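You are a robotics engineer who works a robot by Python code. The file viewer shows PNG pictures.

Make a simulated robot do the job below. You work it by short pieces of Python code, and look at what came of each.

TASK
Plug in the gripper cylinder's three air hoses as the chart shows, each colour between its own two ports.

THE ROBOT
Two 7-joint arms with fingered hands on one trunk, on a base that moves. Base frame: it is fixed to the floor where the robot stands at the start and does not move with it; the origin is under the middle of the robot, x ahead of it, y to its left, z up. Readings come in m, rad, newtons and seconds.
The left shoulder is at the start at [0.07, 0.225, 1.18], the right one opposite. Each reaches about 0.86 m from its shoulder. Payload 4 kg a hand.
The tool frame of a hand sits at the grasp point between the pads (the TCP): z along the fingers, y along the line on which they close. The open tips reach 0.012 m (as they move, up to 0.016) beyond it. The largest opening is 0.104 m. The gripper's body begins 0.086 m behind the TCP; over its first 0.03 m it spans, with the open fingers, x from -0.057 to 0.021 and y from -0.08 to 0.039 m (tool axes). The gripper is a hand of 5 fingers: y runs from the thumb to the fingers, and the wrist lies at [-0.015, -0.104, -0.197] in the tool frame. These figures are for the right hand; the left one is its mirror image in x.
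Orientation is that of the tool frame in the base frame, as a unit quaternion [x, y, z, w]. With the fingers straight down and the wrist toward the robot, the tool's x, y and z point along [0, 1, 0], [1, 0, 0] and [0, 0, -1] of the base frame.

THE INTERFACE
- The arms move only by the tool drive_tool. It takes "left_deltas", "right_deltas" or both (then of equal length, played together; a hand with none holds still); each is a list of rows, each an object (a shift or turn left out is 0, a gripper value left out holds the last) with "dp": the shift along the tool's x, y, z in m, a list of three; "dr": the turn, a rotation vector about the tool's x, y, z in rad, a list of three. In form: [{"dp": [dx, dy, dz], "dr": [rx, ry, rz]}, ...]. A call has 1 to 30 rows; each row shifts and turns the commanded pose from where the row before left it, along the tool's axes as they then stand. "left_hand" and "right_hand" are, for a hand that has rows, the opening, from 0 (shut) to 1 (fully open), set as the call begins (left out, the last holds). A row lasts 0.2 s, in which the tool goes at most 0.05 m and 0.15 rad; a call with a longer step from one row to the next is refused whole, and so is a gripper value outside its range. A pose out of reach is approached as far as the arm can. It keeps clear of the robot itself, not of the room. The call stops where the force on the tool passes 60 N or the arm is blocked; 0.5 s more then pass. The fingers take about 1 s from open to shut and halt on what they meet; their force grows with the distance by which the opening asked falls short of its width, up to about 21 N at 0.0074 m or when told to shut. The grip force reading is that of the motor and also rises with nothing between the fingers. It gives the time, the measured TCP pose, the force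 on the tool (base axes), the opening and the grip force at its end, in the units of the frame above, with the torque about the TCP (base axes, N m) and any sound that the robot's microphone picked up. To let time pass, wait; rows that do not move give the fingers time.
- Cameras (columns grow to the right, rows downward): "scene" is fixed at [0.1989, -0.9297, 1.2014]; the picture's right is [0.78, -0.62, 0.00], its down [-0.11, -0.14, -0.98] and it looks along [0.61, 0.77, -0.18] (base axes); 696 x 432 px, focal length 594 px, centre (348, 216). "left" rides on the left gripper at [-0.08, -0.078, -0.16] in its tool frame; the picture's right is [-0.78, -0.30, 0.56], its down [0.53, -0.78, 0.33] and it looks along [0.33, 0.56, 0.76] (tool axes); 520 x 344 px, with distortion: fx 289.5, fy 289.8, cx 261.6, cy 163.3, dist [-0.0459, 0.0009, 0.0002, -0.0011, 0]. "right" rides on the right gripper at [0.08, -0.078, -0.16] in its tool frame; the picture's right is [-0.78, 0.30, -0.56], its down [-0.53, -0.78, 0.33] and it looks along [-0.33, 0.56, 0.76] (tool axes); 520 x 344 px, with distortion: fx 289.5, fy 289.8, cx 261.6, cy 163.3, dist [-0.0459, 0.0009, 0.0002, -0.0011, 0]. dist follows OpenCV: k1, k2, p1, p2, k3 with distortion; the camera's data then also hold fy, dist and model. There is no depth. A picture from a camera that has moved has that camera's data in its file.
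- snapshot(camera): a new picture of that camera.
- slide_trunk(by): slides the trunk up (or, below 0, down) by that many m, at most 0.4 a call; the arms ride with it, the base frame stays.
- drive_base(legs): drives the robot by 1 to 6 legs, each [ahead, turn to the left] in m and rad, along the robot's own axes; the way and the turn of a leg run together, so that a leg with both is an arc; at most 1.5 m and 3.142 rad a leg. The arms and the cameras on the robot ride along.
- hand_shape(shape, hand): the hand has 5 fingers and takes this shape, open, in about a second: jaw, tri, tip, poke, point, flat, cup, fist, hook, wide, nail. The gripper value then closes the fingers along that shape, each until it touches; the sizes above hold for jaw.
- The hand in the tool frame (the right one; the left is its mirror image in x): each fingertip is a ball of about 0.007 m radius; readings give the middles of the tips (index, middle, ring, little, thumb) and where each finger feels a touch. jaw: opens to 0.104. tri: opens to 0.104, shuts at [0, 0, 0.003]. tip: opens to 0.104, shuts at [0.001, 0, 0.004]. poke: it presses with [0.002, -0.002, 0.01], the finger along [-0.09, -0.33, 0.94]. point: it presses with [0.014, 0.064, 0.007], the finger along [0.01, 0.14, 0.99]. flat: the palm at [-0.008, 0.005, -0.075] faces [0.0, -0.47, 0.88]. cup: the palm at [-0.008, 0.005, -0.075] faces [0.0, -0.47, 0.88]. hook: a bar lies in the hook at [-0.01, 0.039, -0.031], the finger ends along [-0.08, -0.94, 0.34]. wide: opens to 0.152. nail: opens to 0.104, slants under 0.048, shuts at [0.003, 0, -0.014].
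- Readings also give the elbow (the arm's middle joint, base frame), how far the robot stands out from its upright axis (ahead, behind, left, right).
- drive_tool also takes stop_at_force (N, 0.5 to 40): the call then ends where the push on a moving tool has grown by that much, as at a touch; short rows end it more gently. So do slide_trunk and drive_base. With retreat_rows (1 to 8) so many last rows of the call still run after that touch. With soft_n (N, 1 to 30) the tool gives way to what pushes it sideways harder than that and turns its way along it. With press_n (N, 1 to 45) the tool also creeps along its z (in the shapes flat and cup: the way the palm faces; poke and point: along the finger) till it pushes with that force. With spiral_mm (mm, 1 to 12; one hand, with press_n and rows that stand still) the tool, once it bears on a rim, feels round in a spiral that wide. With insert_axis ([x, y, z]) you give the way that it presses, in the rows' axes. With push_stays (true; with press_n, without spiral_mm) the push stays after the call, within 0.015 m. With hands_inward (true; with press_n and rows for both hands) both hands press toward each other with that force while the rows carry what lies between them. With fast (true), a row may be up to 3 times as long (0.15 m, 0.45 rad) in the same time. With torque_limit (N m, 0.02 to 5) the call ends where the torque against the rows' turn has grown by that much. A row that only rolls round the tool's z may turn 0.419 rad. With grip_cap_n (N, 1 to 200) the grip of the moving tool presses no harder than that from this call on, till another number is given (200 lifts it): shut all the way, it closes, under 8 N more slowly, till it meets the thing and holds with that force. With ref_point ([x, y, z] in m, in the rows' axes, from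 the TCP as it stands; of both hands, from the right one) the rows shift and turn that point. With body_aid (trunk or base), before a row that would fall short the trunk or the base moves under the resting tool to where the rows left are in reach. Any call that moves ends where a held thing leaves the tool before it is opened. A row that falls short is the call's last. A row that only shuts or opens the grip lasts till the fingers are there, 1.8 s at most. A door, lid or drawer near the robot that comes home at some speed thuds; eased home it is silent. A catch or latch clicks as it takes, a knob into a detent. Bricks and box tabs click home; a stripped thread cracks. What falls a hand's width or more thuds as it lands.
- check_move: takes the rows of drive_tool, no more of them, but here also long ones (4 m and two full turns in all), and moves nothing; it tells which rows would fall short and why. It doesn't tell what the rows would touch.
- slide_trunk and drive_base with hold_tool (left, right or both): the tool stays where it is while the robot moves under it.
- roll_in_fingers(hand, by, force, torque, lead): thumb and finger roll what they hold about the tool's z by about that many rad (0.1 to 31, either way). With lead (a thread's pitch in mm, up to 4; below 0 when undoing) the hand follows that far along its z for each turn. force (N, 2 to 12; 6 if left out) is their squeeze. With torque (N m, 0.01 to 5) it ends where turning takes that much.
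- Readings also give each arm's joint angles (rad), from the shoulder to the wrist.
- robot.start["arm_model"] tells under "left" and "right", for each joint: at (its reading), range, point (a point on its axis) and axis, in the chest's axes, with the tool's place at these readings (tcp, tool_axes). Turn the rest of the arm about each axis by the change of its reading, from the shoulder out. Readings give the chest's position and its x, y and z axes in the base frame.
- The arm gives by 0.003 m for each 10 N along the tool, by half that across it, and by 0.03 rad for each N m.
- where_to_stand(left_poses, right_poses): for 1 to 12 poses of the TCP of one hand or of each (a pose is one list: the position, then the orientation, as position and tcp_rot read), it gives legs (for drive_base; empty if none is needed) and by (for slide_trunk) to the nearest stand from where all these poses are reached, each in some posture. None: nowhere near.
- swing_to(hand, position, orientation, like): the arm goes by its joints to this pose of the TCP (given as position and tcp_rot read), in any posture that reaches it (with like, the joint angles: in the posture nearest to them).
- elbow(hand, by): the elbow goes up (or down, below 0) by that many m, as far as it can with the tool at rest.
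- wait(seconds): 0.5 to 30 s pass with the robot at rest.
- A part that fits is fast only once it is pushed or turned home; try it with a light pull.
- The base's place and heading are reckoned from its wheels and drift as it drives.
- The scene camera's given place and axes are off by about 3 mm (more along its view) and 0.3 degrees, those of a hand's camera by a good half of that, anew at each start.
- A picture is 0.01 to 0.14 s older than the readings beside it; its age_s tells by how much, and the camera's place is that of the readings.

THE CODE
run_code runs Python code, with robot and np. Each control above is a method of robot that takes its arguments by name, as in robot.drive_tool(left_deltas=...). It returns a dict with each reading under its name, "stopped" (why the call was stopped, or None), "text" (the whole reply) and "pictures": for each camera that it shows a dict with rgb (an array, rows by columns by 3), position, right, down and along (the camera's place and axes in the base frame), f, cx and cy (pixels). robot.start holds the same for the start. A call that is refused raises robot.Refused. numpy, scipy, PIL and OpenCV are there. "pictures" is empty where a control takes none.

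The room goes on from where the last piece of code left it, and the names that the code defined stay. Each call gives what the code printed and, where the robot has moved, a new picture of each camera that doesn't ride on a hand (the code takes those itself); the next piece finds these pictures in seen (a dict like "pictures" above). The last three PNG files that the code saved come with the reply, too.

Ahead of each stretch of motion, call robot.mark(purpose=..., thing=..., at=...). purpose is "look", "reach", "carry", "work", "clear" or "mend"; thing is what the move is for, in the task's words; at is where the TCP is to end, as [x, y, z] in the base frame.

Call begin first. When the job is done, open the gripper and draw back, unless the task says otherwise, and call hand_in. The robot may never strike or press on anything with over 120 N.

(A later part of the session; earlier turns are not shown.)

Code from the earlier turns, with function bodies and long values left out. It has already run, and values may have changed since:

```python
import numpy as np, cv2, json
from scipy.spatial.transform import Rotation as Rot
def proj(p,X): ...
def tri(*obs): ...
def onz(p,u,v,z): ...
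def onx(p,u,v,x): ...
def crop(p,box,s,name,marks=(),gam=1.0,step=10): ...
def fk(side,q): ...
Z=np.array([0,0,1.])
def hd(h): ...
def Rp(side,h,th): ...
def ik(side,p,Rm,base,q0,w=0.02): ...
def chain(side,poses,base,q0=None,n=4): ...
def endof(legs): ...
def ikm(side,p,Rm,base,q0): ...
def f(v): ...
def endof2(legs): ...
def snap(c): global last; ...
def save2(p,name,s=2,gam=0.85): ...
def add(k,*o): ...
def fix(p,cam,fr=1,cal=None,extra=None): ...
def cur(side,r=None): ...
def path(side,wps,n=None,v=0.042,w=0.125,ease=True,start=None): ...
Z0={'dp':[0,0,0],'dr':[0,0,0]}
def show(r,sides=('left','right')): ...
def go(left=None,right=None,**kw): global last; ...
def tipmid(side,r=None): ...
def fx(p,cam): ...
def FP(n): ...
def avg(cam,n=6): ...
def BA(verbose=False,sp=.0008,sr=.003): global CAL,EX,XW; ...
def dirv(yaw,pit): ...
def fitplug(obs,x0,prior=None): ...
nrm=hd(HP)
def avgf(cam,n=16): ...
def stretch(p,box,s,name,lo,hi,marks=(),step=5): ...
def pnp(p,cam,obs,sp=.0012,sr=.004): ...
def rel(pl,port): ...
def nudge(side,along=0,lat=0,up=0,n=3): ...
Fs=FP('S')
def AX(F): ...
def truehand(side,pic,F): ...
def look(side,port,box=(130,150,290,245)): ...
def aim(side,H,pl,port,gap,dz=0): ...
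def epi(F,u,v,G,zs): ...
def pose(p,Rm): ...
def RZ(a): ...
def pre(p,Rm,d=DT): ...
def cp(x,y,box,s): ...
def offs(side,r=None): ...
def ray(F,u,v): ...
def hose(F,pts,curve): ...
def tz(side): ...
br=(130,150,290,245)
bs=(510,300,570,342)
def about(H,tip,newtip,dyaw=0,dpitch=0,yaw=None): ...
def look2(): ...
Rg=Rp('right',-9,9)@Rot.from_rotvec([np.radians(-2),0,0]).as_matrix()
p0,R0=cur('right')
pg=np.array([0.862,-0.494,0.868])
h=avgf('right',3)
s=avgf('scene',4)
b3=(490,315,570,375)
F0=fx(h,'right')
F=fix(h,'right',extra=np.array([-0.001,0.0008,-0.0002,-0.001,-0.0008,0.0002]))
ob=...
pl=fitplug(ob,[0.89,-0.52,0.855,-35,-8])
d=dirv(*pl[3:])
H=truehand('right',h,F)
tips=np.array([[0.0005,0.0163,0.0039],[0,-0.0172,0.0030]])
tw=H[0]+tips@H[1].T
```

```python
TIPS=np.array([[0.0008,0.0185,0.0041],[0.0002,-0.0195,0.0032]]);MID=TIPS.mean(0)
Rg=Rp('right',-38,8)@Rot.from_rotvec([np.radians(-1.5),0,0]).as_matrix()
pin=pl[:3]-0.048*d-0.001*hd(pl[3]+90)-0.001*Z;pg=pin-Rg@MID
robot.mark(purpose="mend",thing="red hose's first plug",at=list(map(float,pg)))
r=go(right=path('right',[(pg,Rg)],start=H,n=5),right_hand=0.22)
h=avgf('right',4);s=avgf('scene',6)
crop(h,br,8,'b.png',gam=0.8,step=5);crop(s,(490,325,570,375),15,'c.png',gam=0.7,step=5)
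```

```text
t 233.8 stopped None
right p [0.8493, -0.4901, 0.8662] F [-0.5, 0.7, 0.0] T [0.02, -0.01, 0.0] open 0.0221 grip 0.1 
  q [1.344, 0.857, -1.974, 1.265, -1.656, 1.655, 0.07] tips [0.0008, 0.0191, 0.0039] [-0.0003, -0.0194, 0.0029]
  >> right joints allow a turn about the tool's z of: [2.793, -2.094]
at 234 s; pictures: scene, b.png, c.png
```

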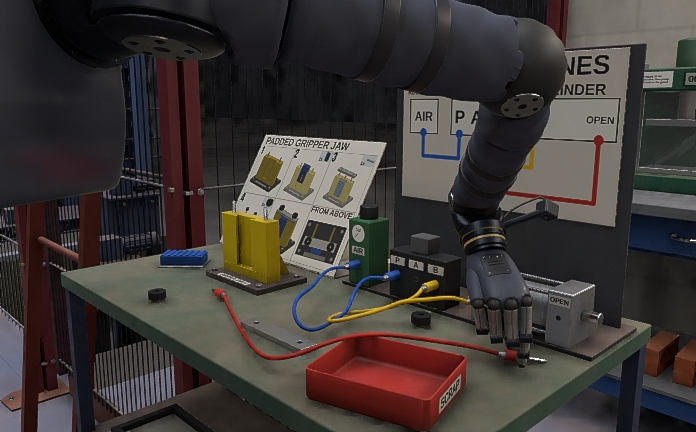

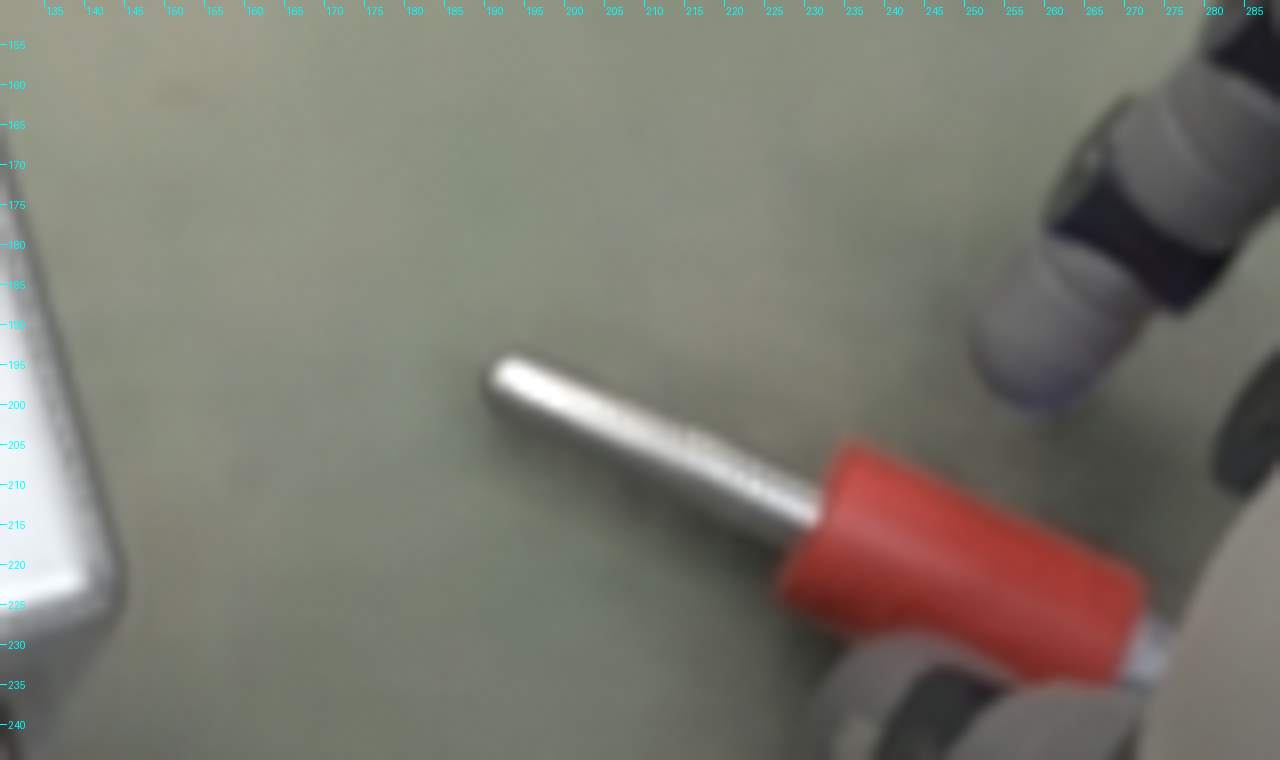

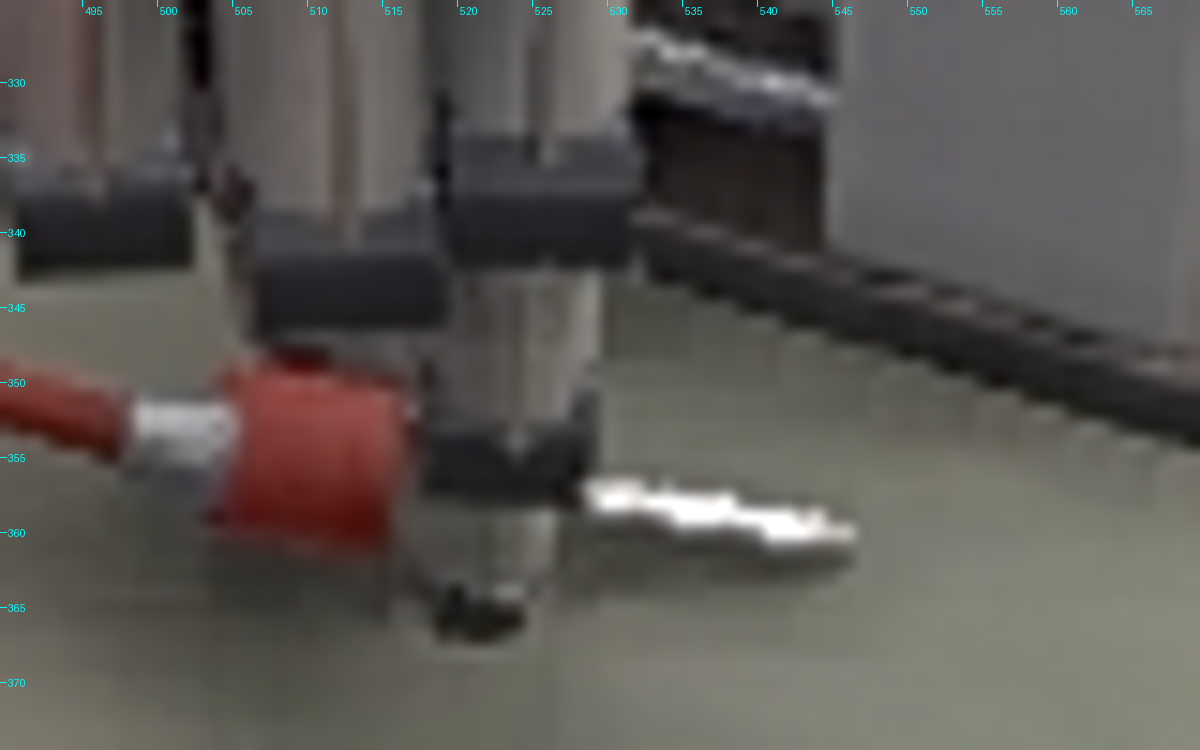

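```python
b4=(490,325,570,375)
F=fix(h,'right',extra=np.array([-0.001,0.0008,-0.0002,-0.001,-0.0008,0.0002]))
ob=[(F,0,*cp(483,370,br,8),1.,.5),(F,0.030,*cp(811,518,br,8),.6,.3),(F,0.058,*cp(1113,655,br,8),.8,.5),(Fs,0.0,*cp(858,543,b4,15),.6,.4),(Fs,0.022,*cp(620,507,b4,15),6,.5),(Fs,0.058,*cp(222,445,b4,15),.6,.3)]
pl=fitplug(ob,[0.89,-0.52,0.855,-35,-8]);d=dirv(*pl[3:]);print('pinch',pl[:3]-0.048*d)
H=truehand('right',h,F);tw=H[0]+TIPS@H[1].T
def tiprel(tw,pl):
    d=dirv(*pl[3:])
    for t in tw: print(t,'behind %.1f left %.1f up %.1f'%((pl[:3]-t)@d*1e3,(t-pl[:3])@hd(pl[3]+90)*1e3,(t-pl[:3])@np.cross(d,hd(pl[3]+90))*1e3), proj(Fs,t))
tiprel(tw,pl);print(cp(478,643,b4,15))
```

```text
tip [ 0.884  -0.5128  0.8536] yaw -39.6 pitch -8.9 res [-0.3 -0.1 -0.5  0.2  0.3 -0.1  0.3 -0.   0.   0.1  0.7  0. ]
pinch [ 0.8475 -0.4825  0.8611]
[ 0.84   -0.5049  0.862 ] behind 39.8 left -22.0 up 2.2 [522.7406 361.7419]
[ 0.8631 -0.4747  0.8618] behind 41.2 left 16.0 up 1.8 [514.1369 350.0531]
(521.3666666666667, 367.3666666666667)
at 234 s; pictures: none, as the robot has not moved
```

```python
p0,R0=cur('right')
dv=-0.006*d+0.0028*hd(pl[3]+90)-0.0025*Z
r=go(right=path('right',[(p0+dv,None)],n=2,ease=False),right_hand=0.18)
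print(cur('right')[0]-p0,dv)
h=avgf('right',3);s=avgf('scene',5)
crop(h,br,8,'b.png',gam=0.8,step=5);crop(s,b4,15,'c.png',gam=0.7,step=5)
```

```text
t 234.7 stopped None
right p [0.8472, -0.4828, 0.8656] F [0.5, -0.2, -0.3] T [0.0, 0.04, 0.04] open 0.0172 grip 0.1 
  q [1.34, 0.845, -1.972, 1.271, -1.653, 1.656, 0.084] tips [0.0009, 0.014, 0.0041] [-0.0004, -0.0137, 0.0022]
  >> right joints allow a turn about the tool's z of: [2.793, -2.094]
[-0.0021  0.0073 -0.0006] [-0.0028  0.0059 -0.0016]
at 235 s; pictures: scene, b.png, c.png
```

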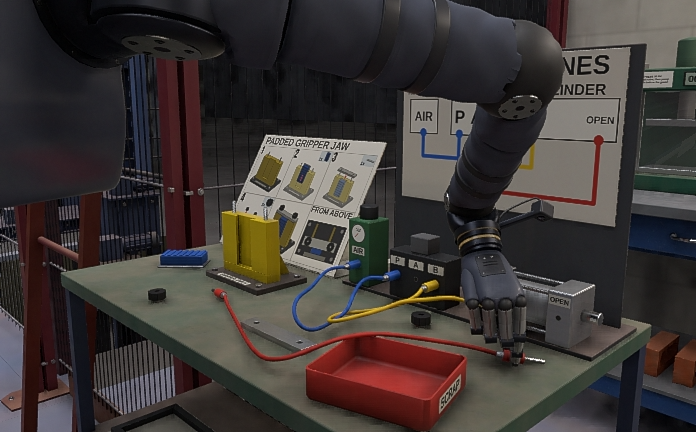

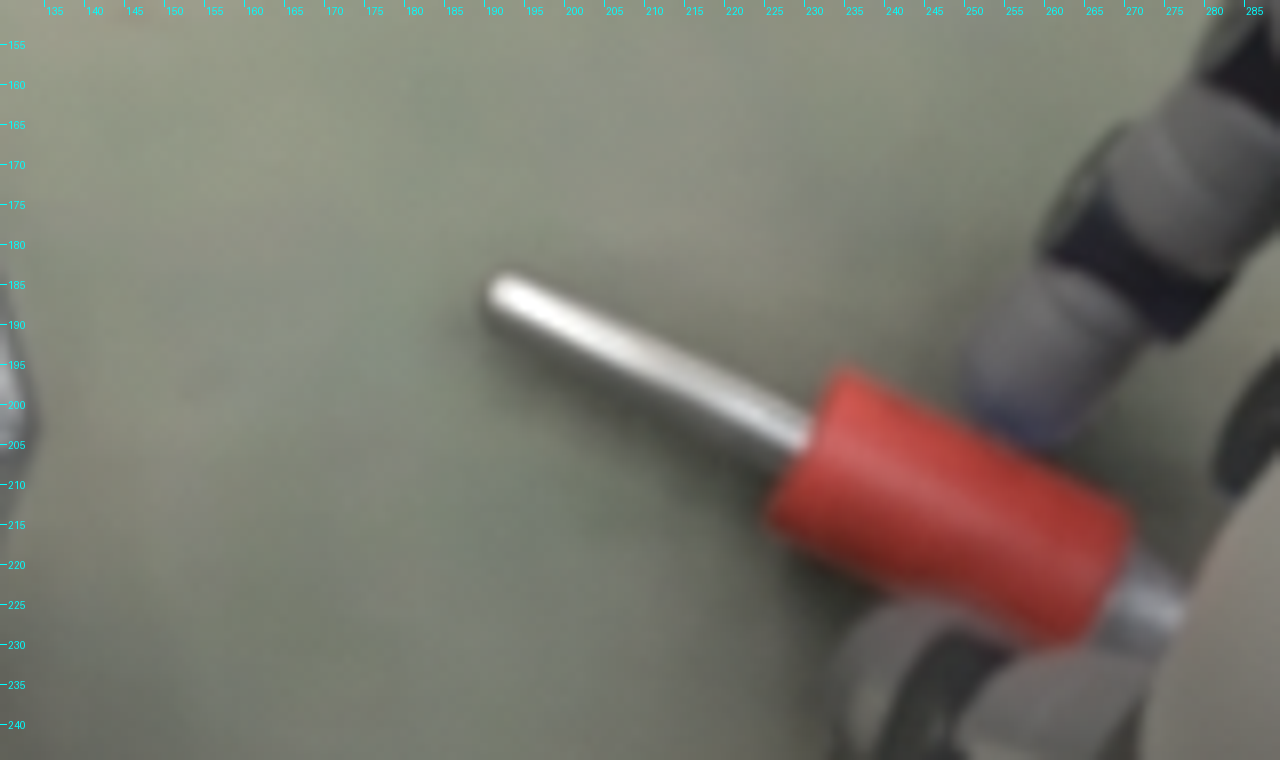

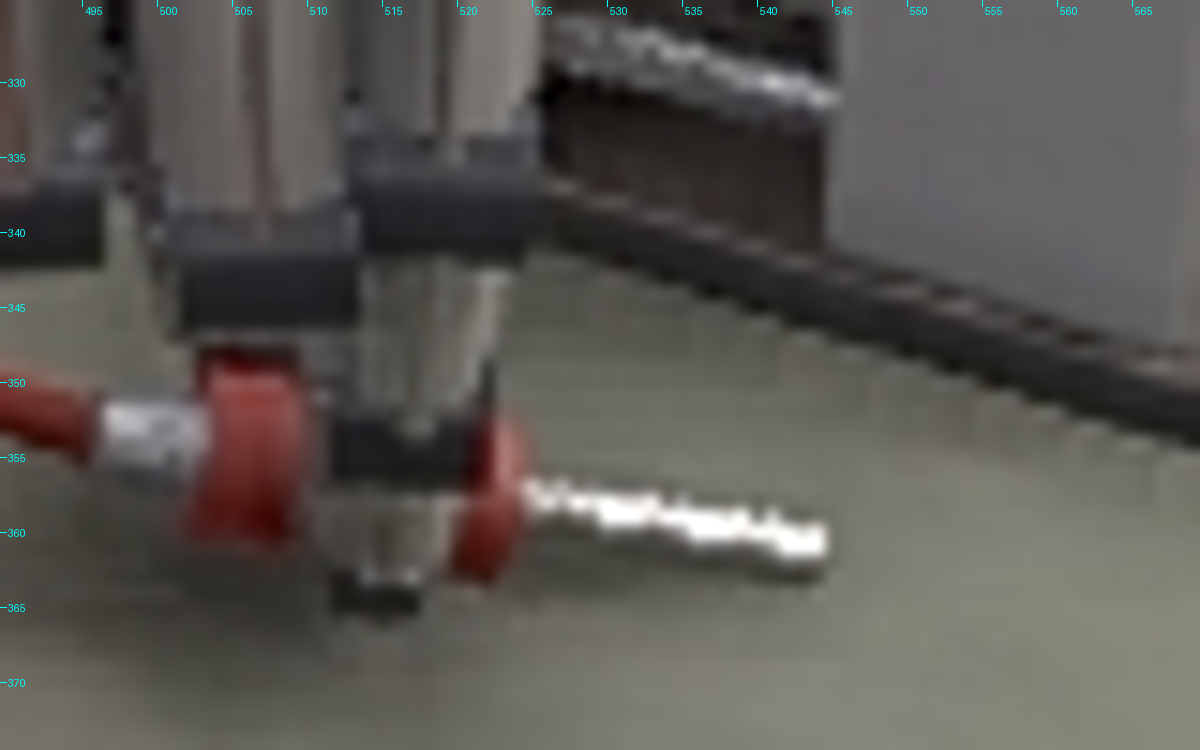

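```python
F=fix(h,'right',extra=np.array([-0.001,0.0008,-0.0002,-0.001,-0.0008,0.0002]))
ob=[(F,0,*cp(481,286,br,8),1.,.5),(F,0.030,*cp(804,443,br,8),.6,.3),(F,0.058,*cp(1099,588,br,8),.8,.5),(Fs,0.0,*cp(830,553,b4,15),.6,.4),(Fs,0.022,*cp(600,512,b4,15),6,.5),(Fs,0.058,*cp(195,450,b4,15),.6,.3)]
pl=fitplug(ob,[0.89,-0.52,0.855,-35,-8]);d=dirv(*pl[3:])
H=truehand('right',h,F);T2=np.array([[0.0008,0.016,0.0041],[0.0002,-0.0165,0.0032]]);tw=H[0]+T2@H[1].T
tiprel(tw,pl);print(cp(375,617,b4,15))
```

```text
tip [ 0.8824 -0.5125  0.853 ] yaw -41.0 pitch -8.7 res [-0.6 -0.  -1.   0.4 -0.6 -0.1  1.9  0.3  0.1 -0.3  1.6  0. ]
[ 0.8395 -0.4957  0.8613] behind 44.2 left -15.4 up 1.7 [516.5761 359.9963]
[ 0.8591 -0.4697  0.8613] behind 46.4 left 17.0 up 1.3 [509.2959 349.9704]
(514.5, 365.6333333333333)
at 235 s; pictures: none, as the robot has not moved
```

```python
p0,R0=cur('right')
r=go(right=path('right',[(p0-0.0008*d-0.0019*Z,None)],n=1,ease=False)+[Z0]*3,right_hand=0.0,grip_cap_n=8);print(cur('right')[0]-p0,tz('right'))
h=avgf('right',2);s=avgf('scene',3)
crop(h,br,8,'b.png',gam=0.8,step=5);crop(s,b4,15,'c.png',gam=0.7,step=5)
```

```text
t 236.1 stopped None
right p [0.8465, -0.4836, 0.8646] F [-0.4, -0.5, -0.2] T [0.0, 0.0, -0.04] open 0.0107 grip 8.0 
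  q [1.337, 0.845, -1.972, 1.271, -1.653, 1.655, 0.086] tips [0.0008, 0.0121, 0.0041] [-0.0006, -0.0136, 0.0032]
  >> left_mean force: [0.1, 0.28, -0.23]
  >> right_mean force: [-0.11, -0.14, 0.28]
  >> right_touch: [[0.0008, 0.0064, 0.0058], -, -, -, [0.0001, -0.0072, 0.0029]]
  >> right joints allow a turn about the tool's z of: [2.793, -1.92]
[-0.0007 -0.0008 -0.001 ] 4.35
at 236 s; pictures: scene, b.png, c.png
```

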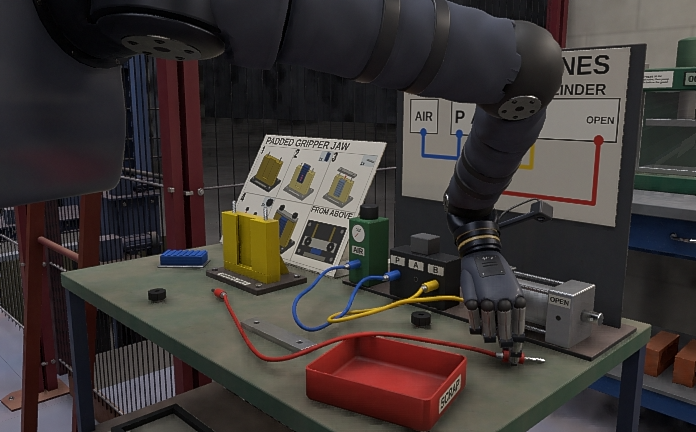

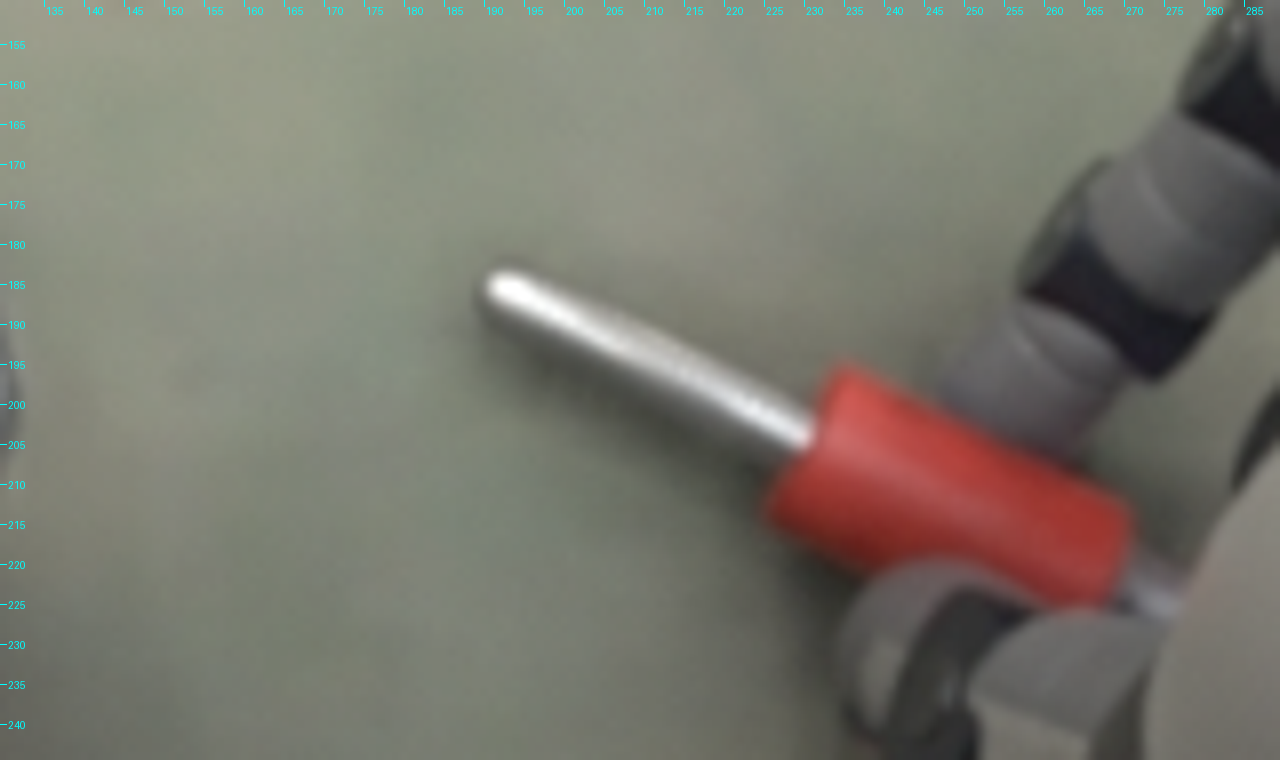

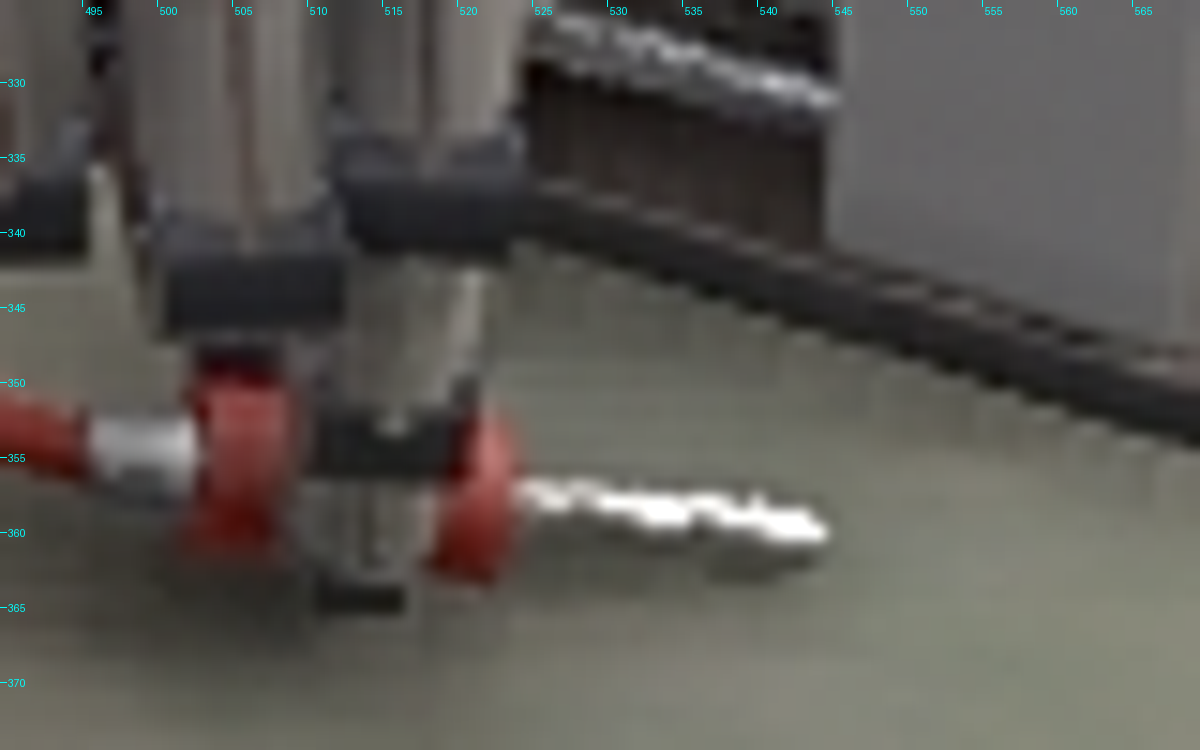

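```python
p0,R0=cur('right')
r=go(right=[Z0]+nudge('right',0,0,-2.0,1),right_hand=0.165)
r=go(right=[Z0]*4,right_hand=0.0,grip_cap_n=8);print(cur('right')[0]-p0,tz('right'))
h=avgf('right',2);s=avgf('scene',3)
crop(h,br,8,'b.png',gam=0.8,step=5);crop(s,b4,15,'c.png',gam=0.7,step=5)
```

```text
t 237.4 stopped None
right p [0.8458, -0.4818, 0.8628] F [-0.2, 0.0, 1.9] T [0.02, -0.05, -0.04] open 0.0155 grip 0.0 
  q [1.333, 0.84, -1.972, 1.264, -1.655, 1.651, 0.084] tips [0.0013, 0.0152, 0.0044] [-0.0001, -0.0162, 0.0035]
  >> right_touch: [-, -, -, -, [-0.0059, -0.0174, 0.0106]]
  >> right joints allow a turn about the tool's z of: [2.793, -1.92]
t 239.1 stopped None
right p [0.8471, -0.4822, 0.8632] F [-0.5, 0.4, 2.8] T [0.05, -0.02, 0.01] open 0.0059 grip 7.7 
  q [1.333, 0.843, -1.972, 1.264, -1.655, 1.649, 0.082] tips [0.0005, 0.01, 0.0048] [0.0003, -0.0138, 0.0029]
  >> left_mean force: [0.04, 0.1, 0.11]
  >> right_mean force: [0.6, 0.61, 2.52]
  >> right_touch: [[0.0007, 0.0063, 0.003], -, -, -, [-0.0006, -0.01, 0.005]]
  >> right joints allow a turn about the tool's z of: [2.793, -1.92]
[ 0.0006  0.0014 -0.0014] 4.0
at 239 s; pictures: scene, b.png, c.png
```

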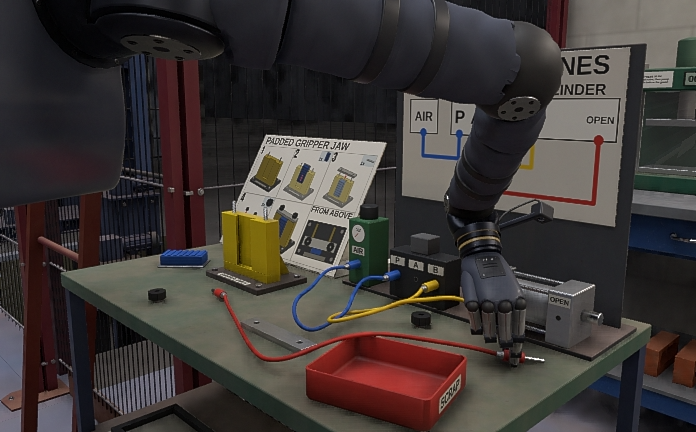

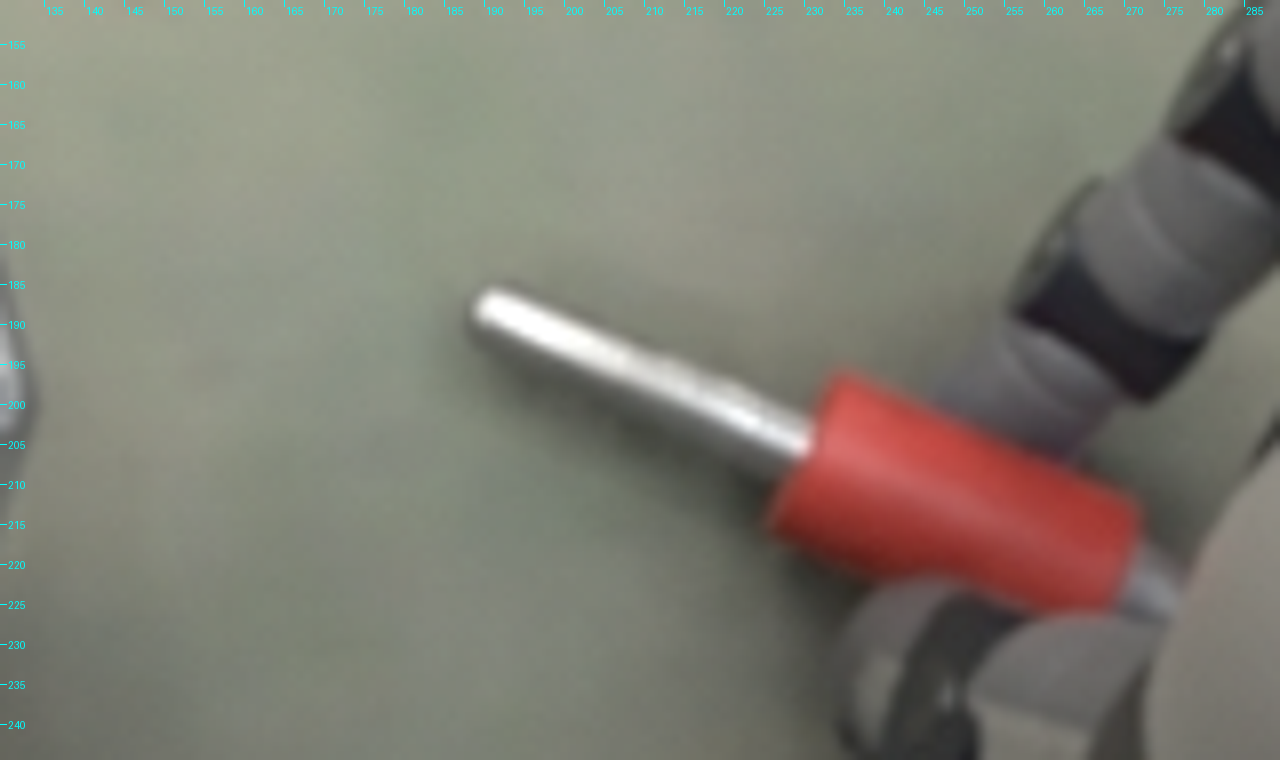

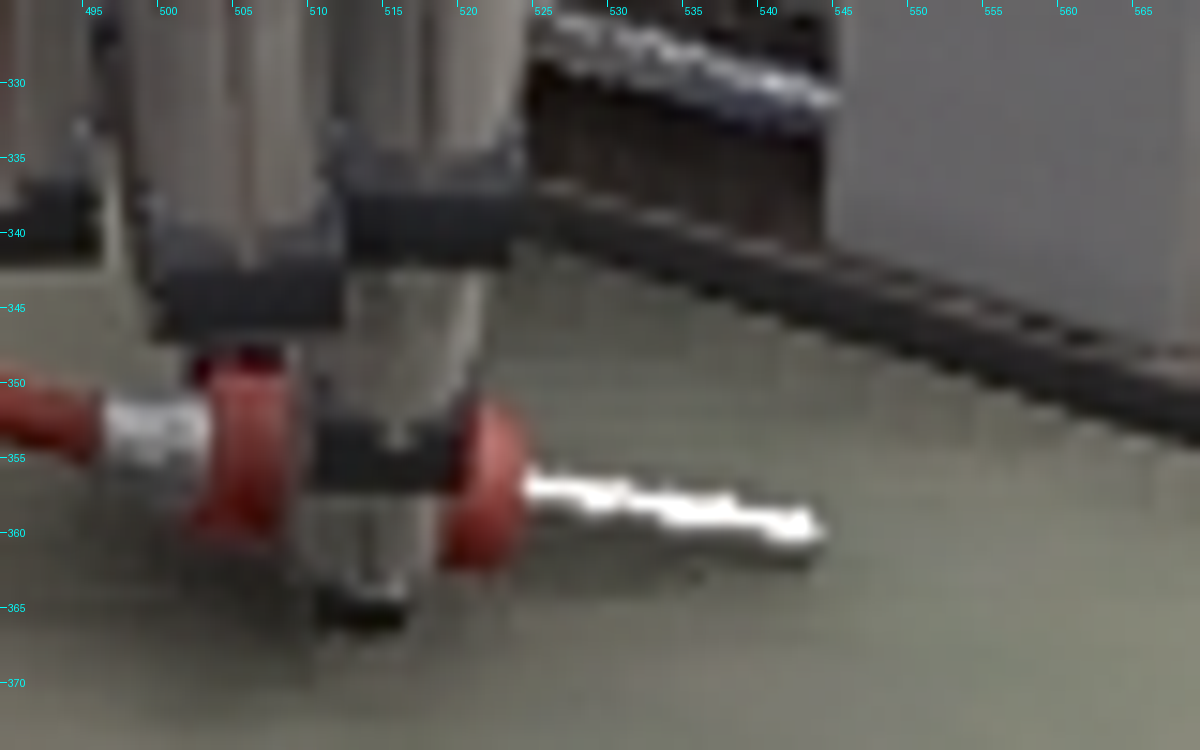

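```python
p0,R0=cur('right')
Rt=Rp('right',-1,15)@Rot.from_rotvec([np.radians(-1.5),0,0]).as_matrix()
pt=XW['OPEN']-0.007*nrm-0.001*Z-0.047*hd(-6)-Rt@np.array([0.0005,-0.001,0.002])-np.array([0.0008,0.001,-0.0006])
rows=path('right',[(p0+[0.001,0,0.014],Rp('right',-32,11)),(pt-0.008*nrm-0.002*Z,Rp('right',-7,15)),(pt,Rt)],v=0.03,w=0.135)
robot.mark(purpose="carry",thing="red hose's first plug to port OPEN",at=list(map(float,pt)))
r=go(right=rows,right_hand=0.0,grip_cap_n=6.5);print(len(rows),tz('right'))
def look2():
    h=avgf('right',2);s=avgf('scene',3);F0=fx(h,'right')
    crop(h,(30,60,230,200),6,'a.png',gam=1.1,step=5,marks=[proj(F0,XW[k]) for k in ('plateR','cylc2','cylc4')])
    crop(h,br,8,'b.png',gam=0.8,step=5,marks=[proj(F0,XW['OPEN'])])
    crop(s,bs,20,'c.png',gam=0.7,step=5,marks=[proj(Fs,XW['OPEN']-d*nrm) for d in (0,0.008,0.05,0.078)])
    print({k:np.round(proj(F0,XW[k]),1).tolist() for k in ('OPEN','plateR','cylc2','cylc4')});return h,s
h,s=look2()
```

```text
t 241.0 stopped None
right p [0.873, -0.4965, 0.9012] F [-0.4, 0.6, -0.1] T [-0.06, 0.02, -0.02] open 0.0069 grip 7.0 
  q [1.51, 1.004, -2.143, 1.674, -2.121, 1.548, -0.136] tips [0.0025, 0.0116, 0.0051] [0.0008, -0.0136, 0.0026]
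  >> right_touch: [[0.0017, 0.0065, 0.004], -, -, -, [0.0006, -0.0083, 0.0034]]
  >> right joints allow a turn about the tool's z of: [3.491, -1.047]
7 3.7
{'OPEN': [174.8, 176.8], 'plateR': [188.7, 150.9], 'cylc2': [188.0, 120.8], 'cylc4': [67.1, 75.2]}
at 242 s; pictures: scene, a.png, b.png, c.png
```

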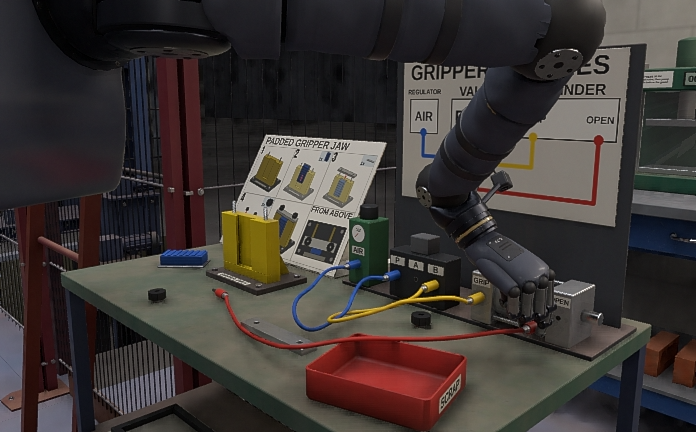

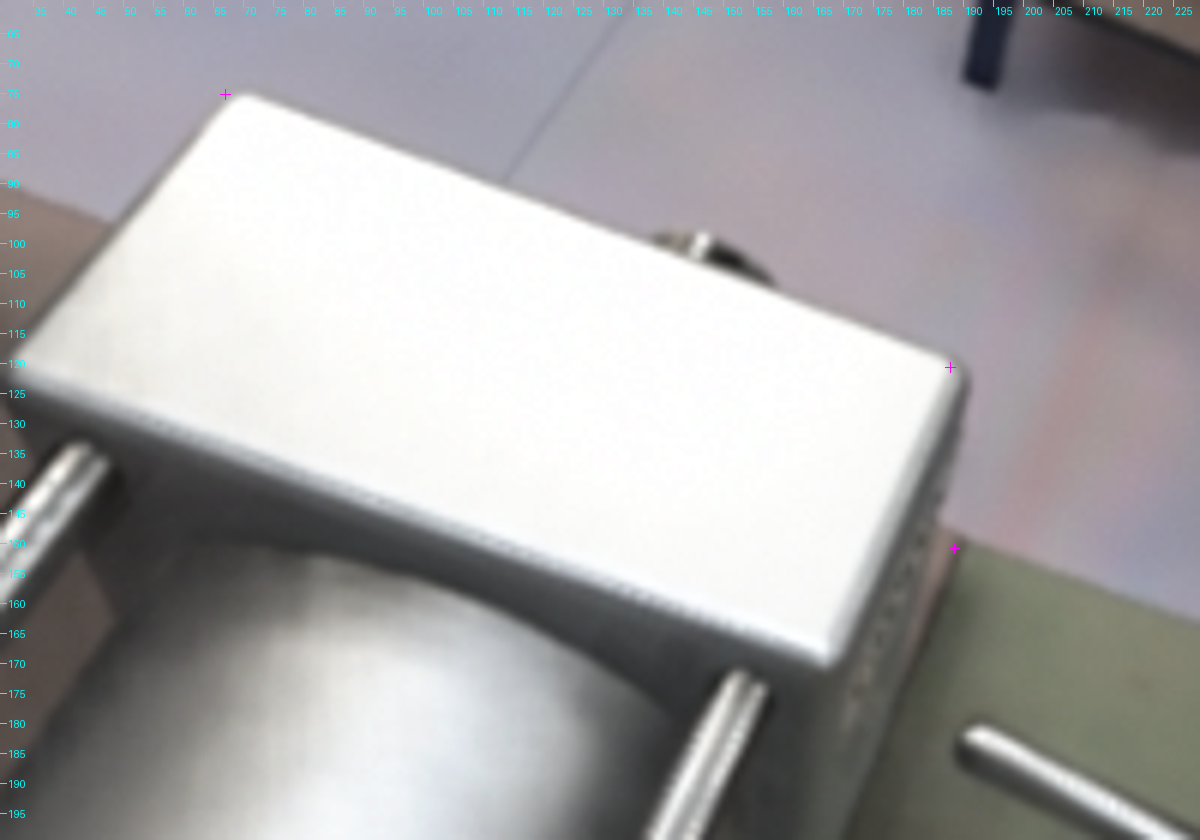

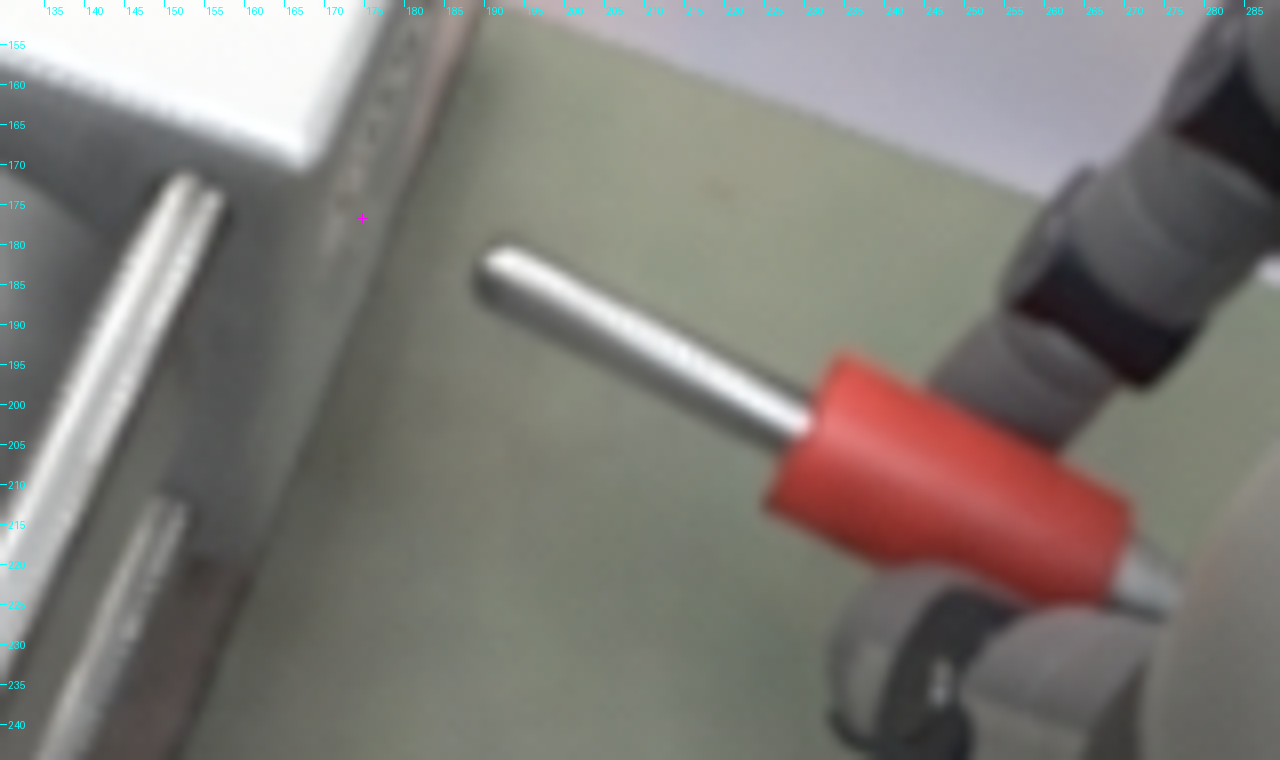

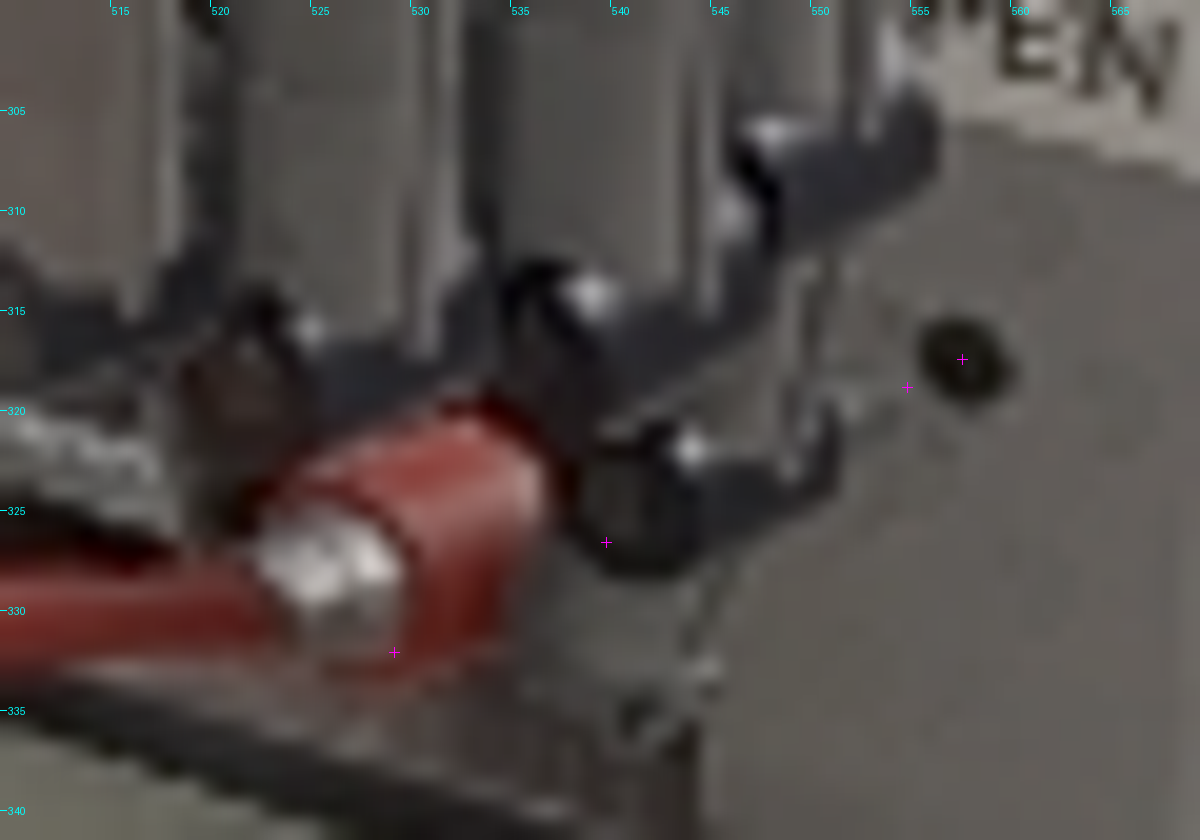

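```python
a=s['rgb'].astype(float);sub=a[305:330,543:568].mean(2)
im=np.clip((sub-38)/(75-38),0,1)*255
crop(np.repeat(np.pad(im,((305,0),(543,0)))[...,None],3,2).astype(np.uint8),(543,305,568,330),36,'a.png',step=2)
print(np.arange(549,561));print(np.round(a[313:326,549:561].mean(2)).astype(int))
F=pnp(h,'right',[('plateR',189.8,149.6,.7),('cylc4',68.6,74.2,1.),('cylc2',189.3,119.4,1.)],sp=.002,sr=.003)
H=truehand('right',h,F);pc=H[0]+H[1]@np.array([0.001,-0.001,0.0032]);print(H[0],pc,proj(F,XW['OPEN']))
ob=[(F,0,*cp(474,264,br,8),.6,.3),(F,0.030,*cp(802,429,br,8),.6,.3),(F,0.058,*cp(1100,577,br,8),.8,.6),(Fs,0.0625,*cp(330,580,bs,20),1.5,.4)]
pl=fitplug(ob,[0.92,-0.5,0.9,-5,0],prior=(pc,0.001));rel(pl,'OPEN');print(proj(Fs,pl[:3]), (pl[:3]-pc)@dirv(*pl[3:]))
```

```text
[549 550 551 552 553 554 555 556 557 558 559 560]
[[53 66 35 69 59 59 59 59 59 59 59 59]
 [60 38 36 58 52 60 60 63 61 61 61 59]
 [65 32 44 55 51 45 55 65 50 58 64 61]
 [66 28 51 55 53 46 50 22 10 12 33 66]
 [65 35 61 55 54 55 46  9 10 10 12 50]
 [55 41 51 47 50 56 54 12  4 13  5 25]
 [37 50 63 70 62 61 60 38 10  8 11 39]
 [33 51 33 77 54 42 53 55 47 32 48 66]
 [41 61 20 44 43 44 56 49 57 58 57 61]
 [49 32 14 43 51 55 57 49 49 61 61 60]
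 [62 26 16 54 56 52 55 57 55 61 59 60]
 [23 15 23 59 55 53 56 56 55 59 59 59]
 [22 34 53 56 52 50 56 55 60 58 58 59]]
pnp [-0.0006  0.0007 -0.0003 -0.0008 -0.0006  0.0002] res [-0.2  0.4  0.1 -0.3  0.   0.1]
[ 0.8734 -0.4955  0.9008] [ 0.8752 -0.4946  0.8979] [176.0812 175.487 ]
tip [ 0.92   -0.498   0.8964] yaw -4.9 pitch -2.7 res [-0.5  0.1  0.5 -0.2  0.2 -0.  -1.  -0.3 -0.1 -0.4 -0.6]
tip rel: along -9.2 lat 0.0 up -3.7 mm; yaw err -10.1 pitch -2.7
[554.2741 321.623 ] 0.04494907982069921
at 242 s; pictures: a.png
```

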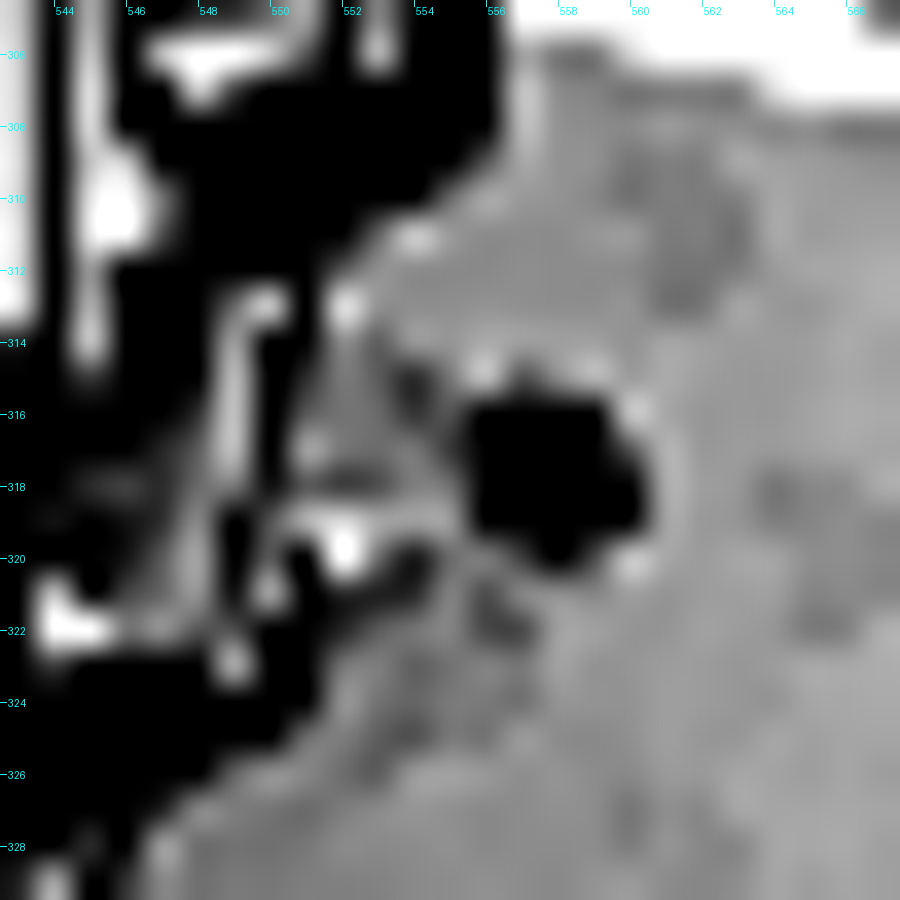

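```python
ob2=ob+[(Fs,0.005,552.5,319.7,3,.4)]
pl=fitplug(ob2,[0.92,-0.5,0.9,-5,0],prior=(pc,0.0015));rel(pl,'OPEN');print(proj(Fs,pl[:3]), (pl[:3]-pc)@dirv(*pl[3:]),proj(F,XW['OPEN']-0.009*nrm),proj(F,pl[:3]))
```

```text
tip [ 0.92   -0.4966  0.8993] yaw -3.6 pitch 0.1 res [ 0.2  0.1  0.  -0.2 -0.1  0.  -1.1 -0.3 -0.4 -0.1 -0.  -0.5 -0.8]
tip rel: along -9.0 lat 1.4 up -0.9 mm; yaw err -8.8 pitch 0.1
[553.5481 319.3975] 0.04488822942967502 [189.4967 180.0795] [188.6413 182.4699]
at 242 s; pictures: none, as the robot has not moved
```

```python
robot.mark(purpose="work",thing="red hose's first plug into port OPEN",at=[0.915,-0.498,0.902])
r=go(right=nudge('right',7,-1.0,0.9,2));print(tz('right'))
h,s=look2()
```

```text
t 242.3 stopped None
right p [0.8793, -0.4962, 0.8997] F [0.1, 0.8, -0.1] T [-0.02, 0.0, 0.0] open 0.0069 grip 6.3 
  q [1.506, 0.993, -2.14, 1.642, -2.115, 1.538, -0.157] tips [0.0025, 0.0116, 0.0051] [0.0008, -0.0136, 0.0026]
  >> right_touch: [[0.0015, 0.0065, 0.0038], -, -, -, [0.0008, -0.0086, 0.0018]]
  >> right joints allow a turn about the tool's z of: [3.491, -1.047]
2.8
{'OPEN': [183.7, 181.7], 'plateR': [195.1, 154.7], 'cylc2': [198.0, 126.5], 'cylc4': [78.0, 81.2]}
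at 243 s; pictures: scene, a.png, b.png, c.png
```

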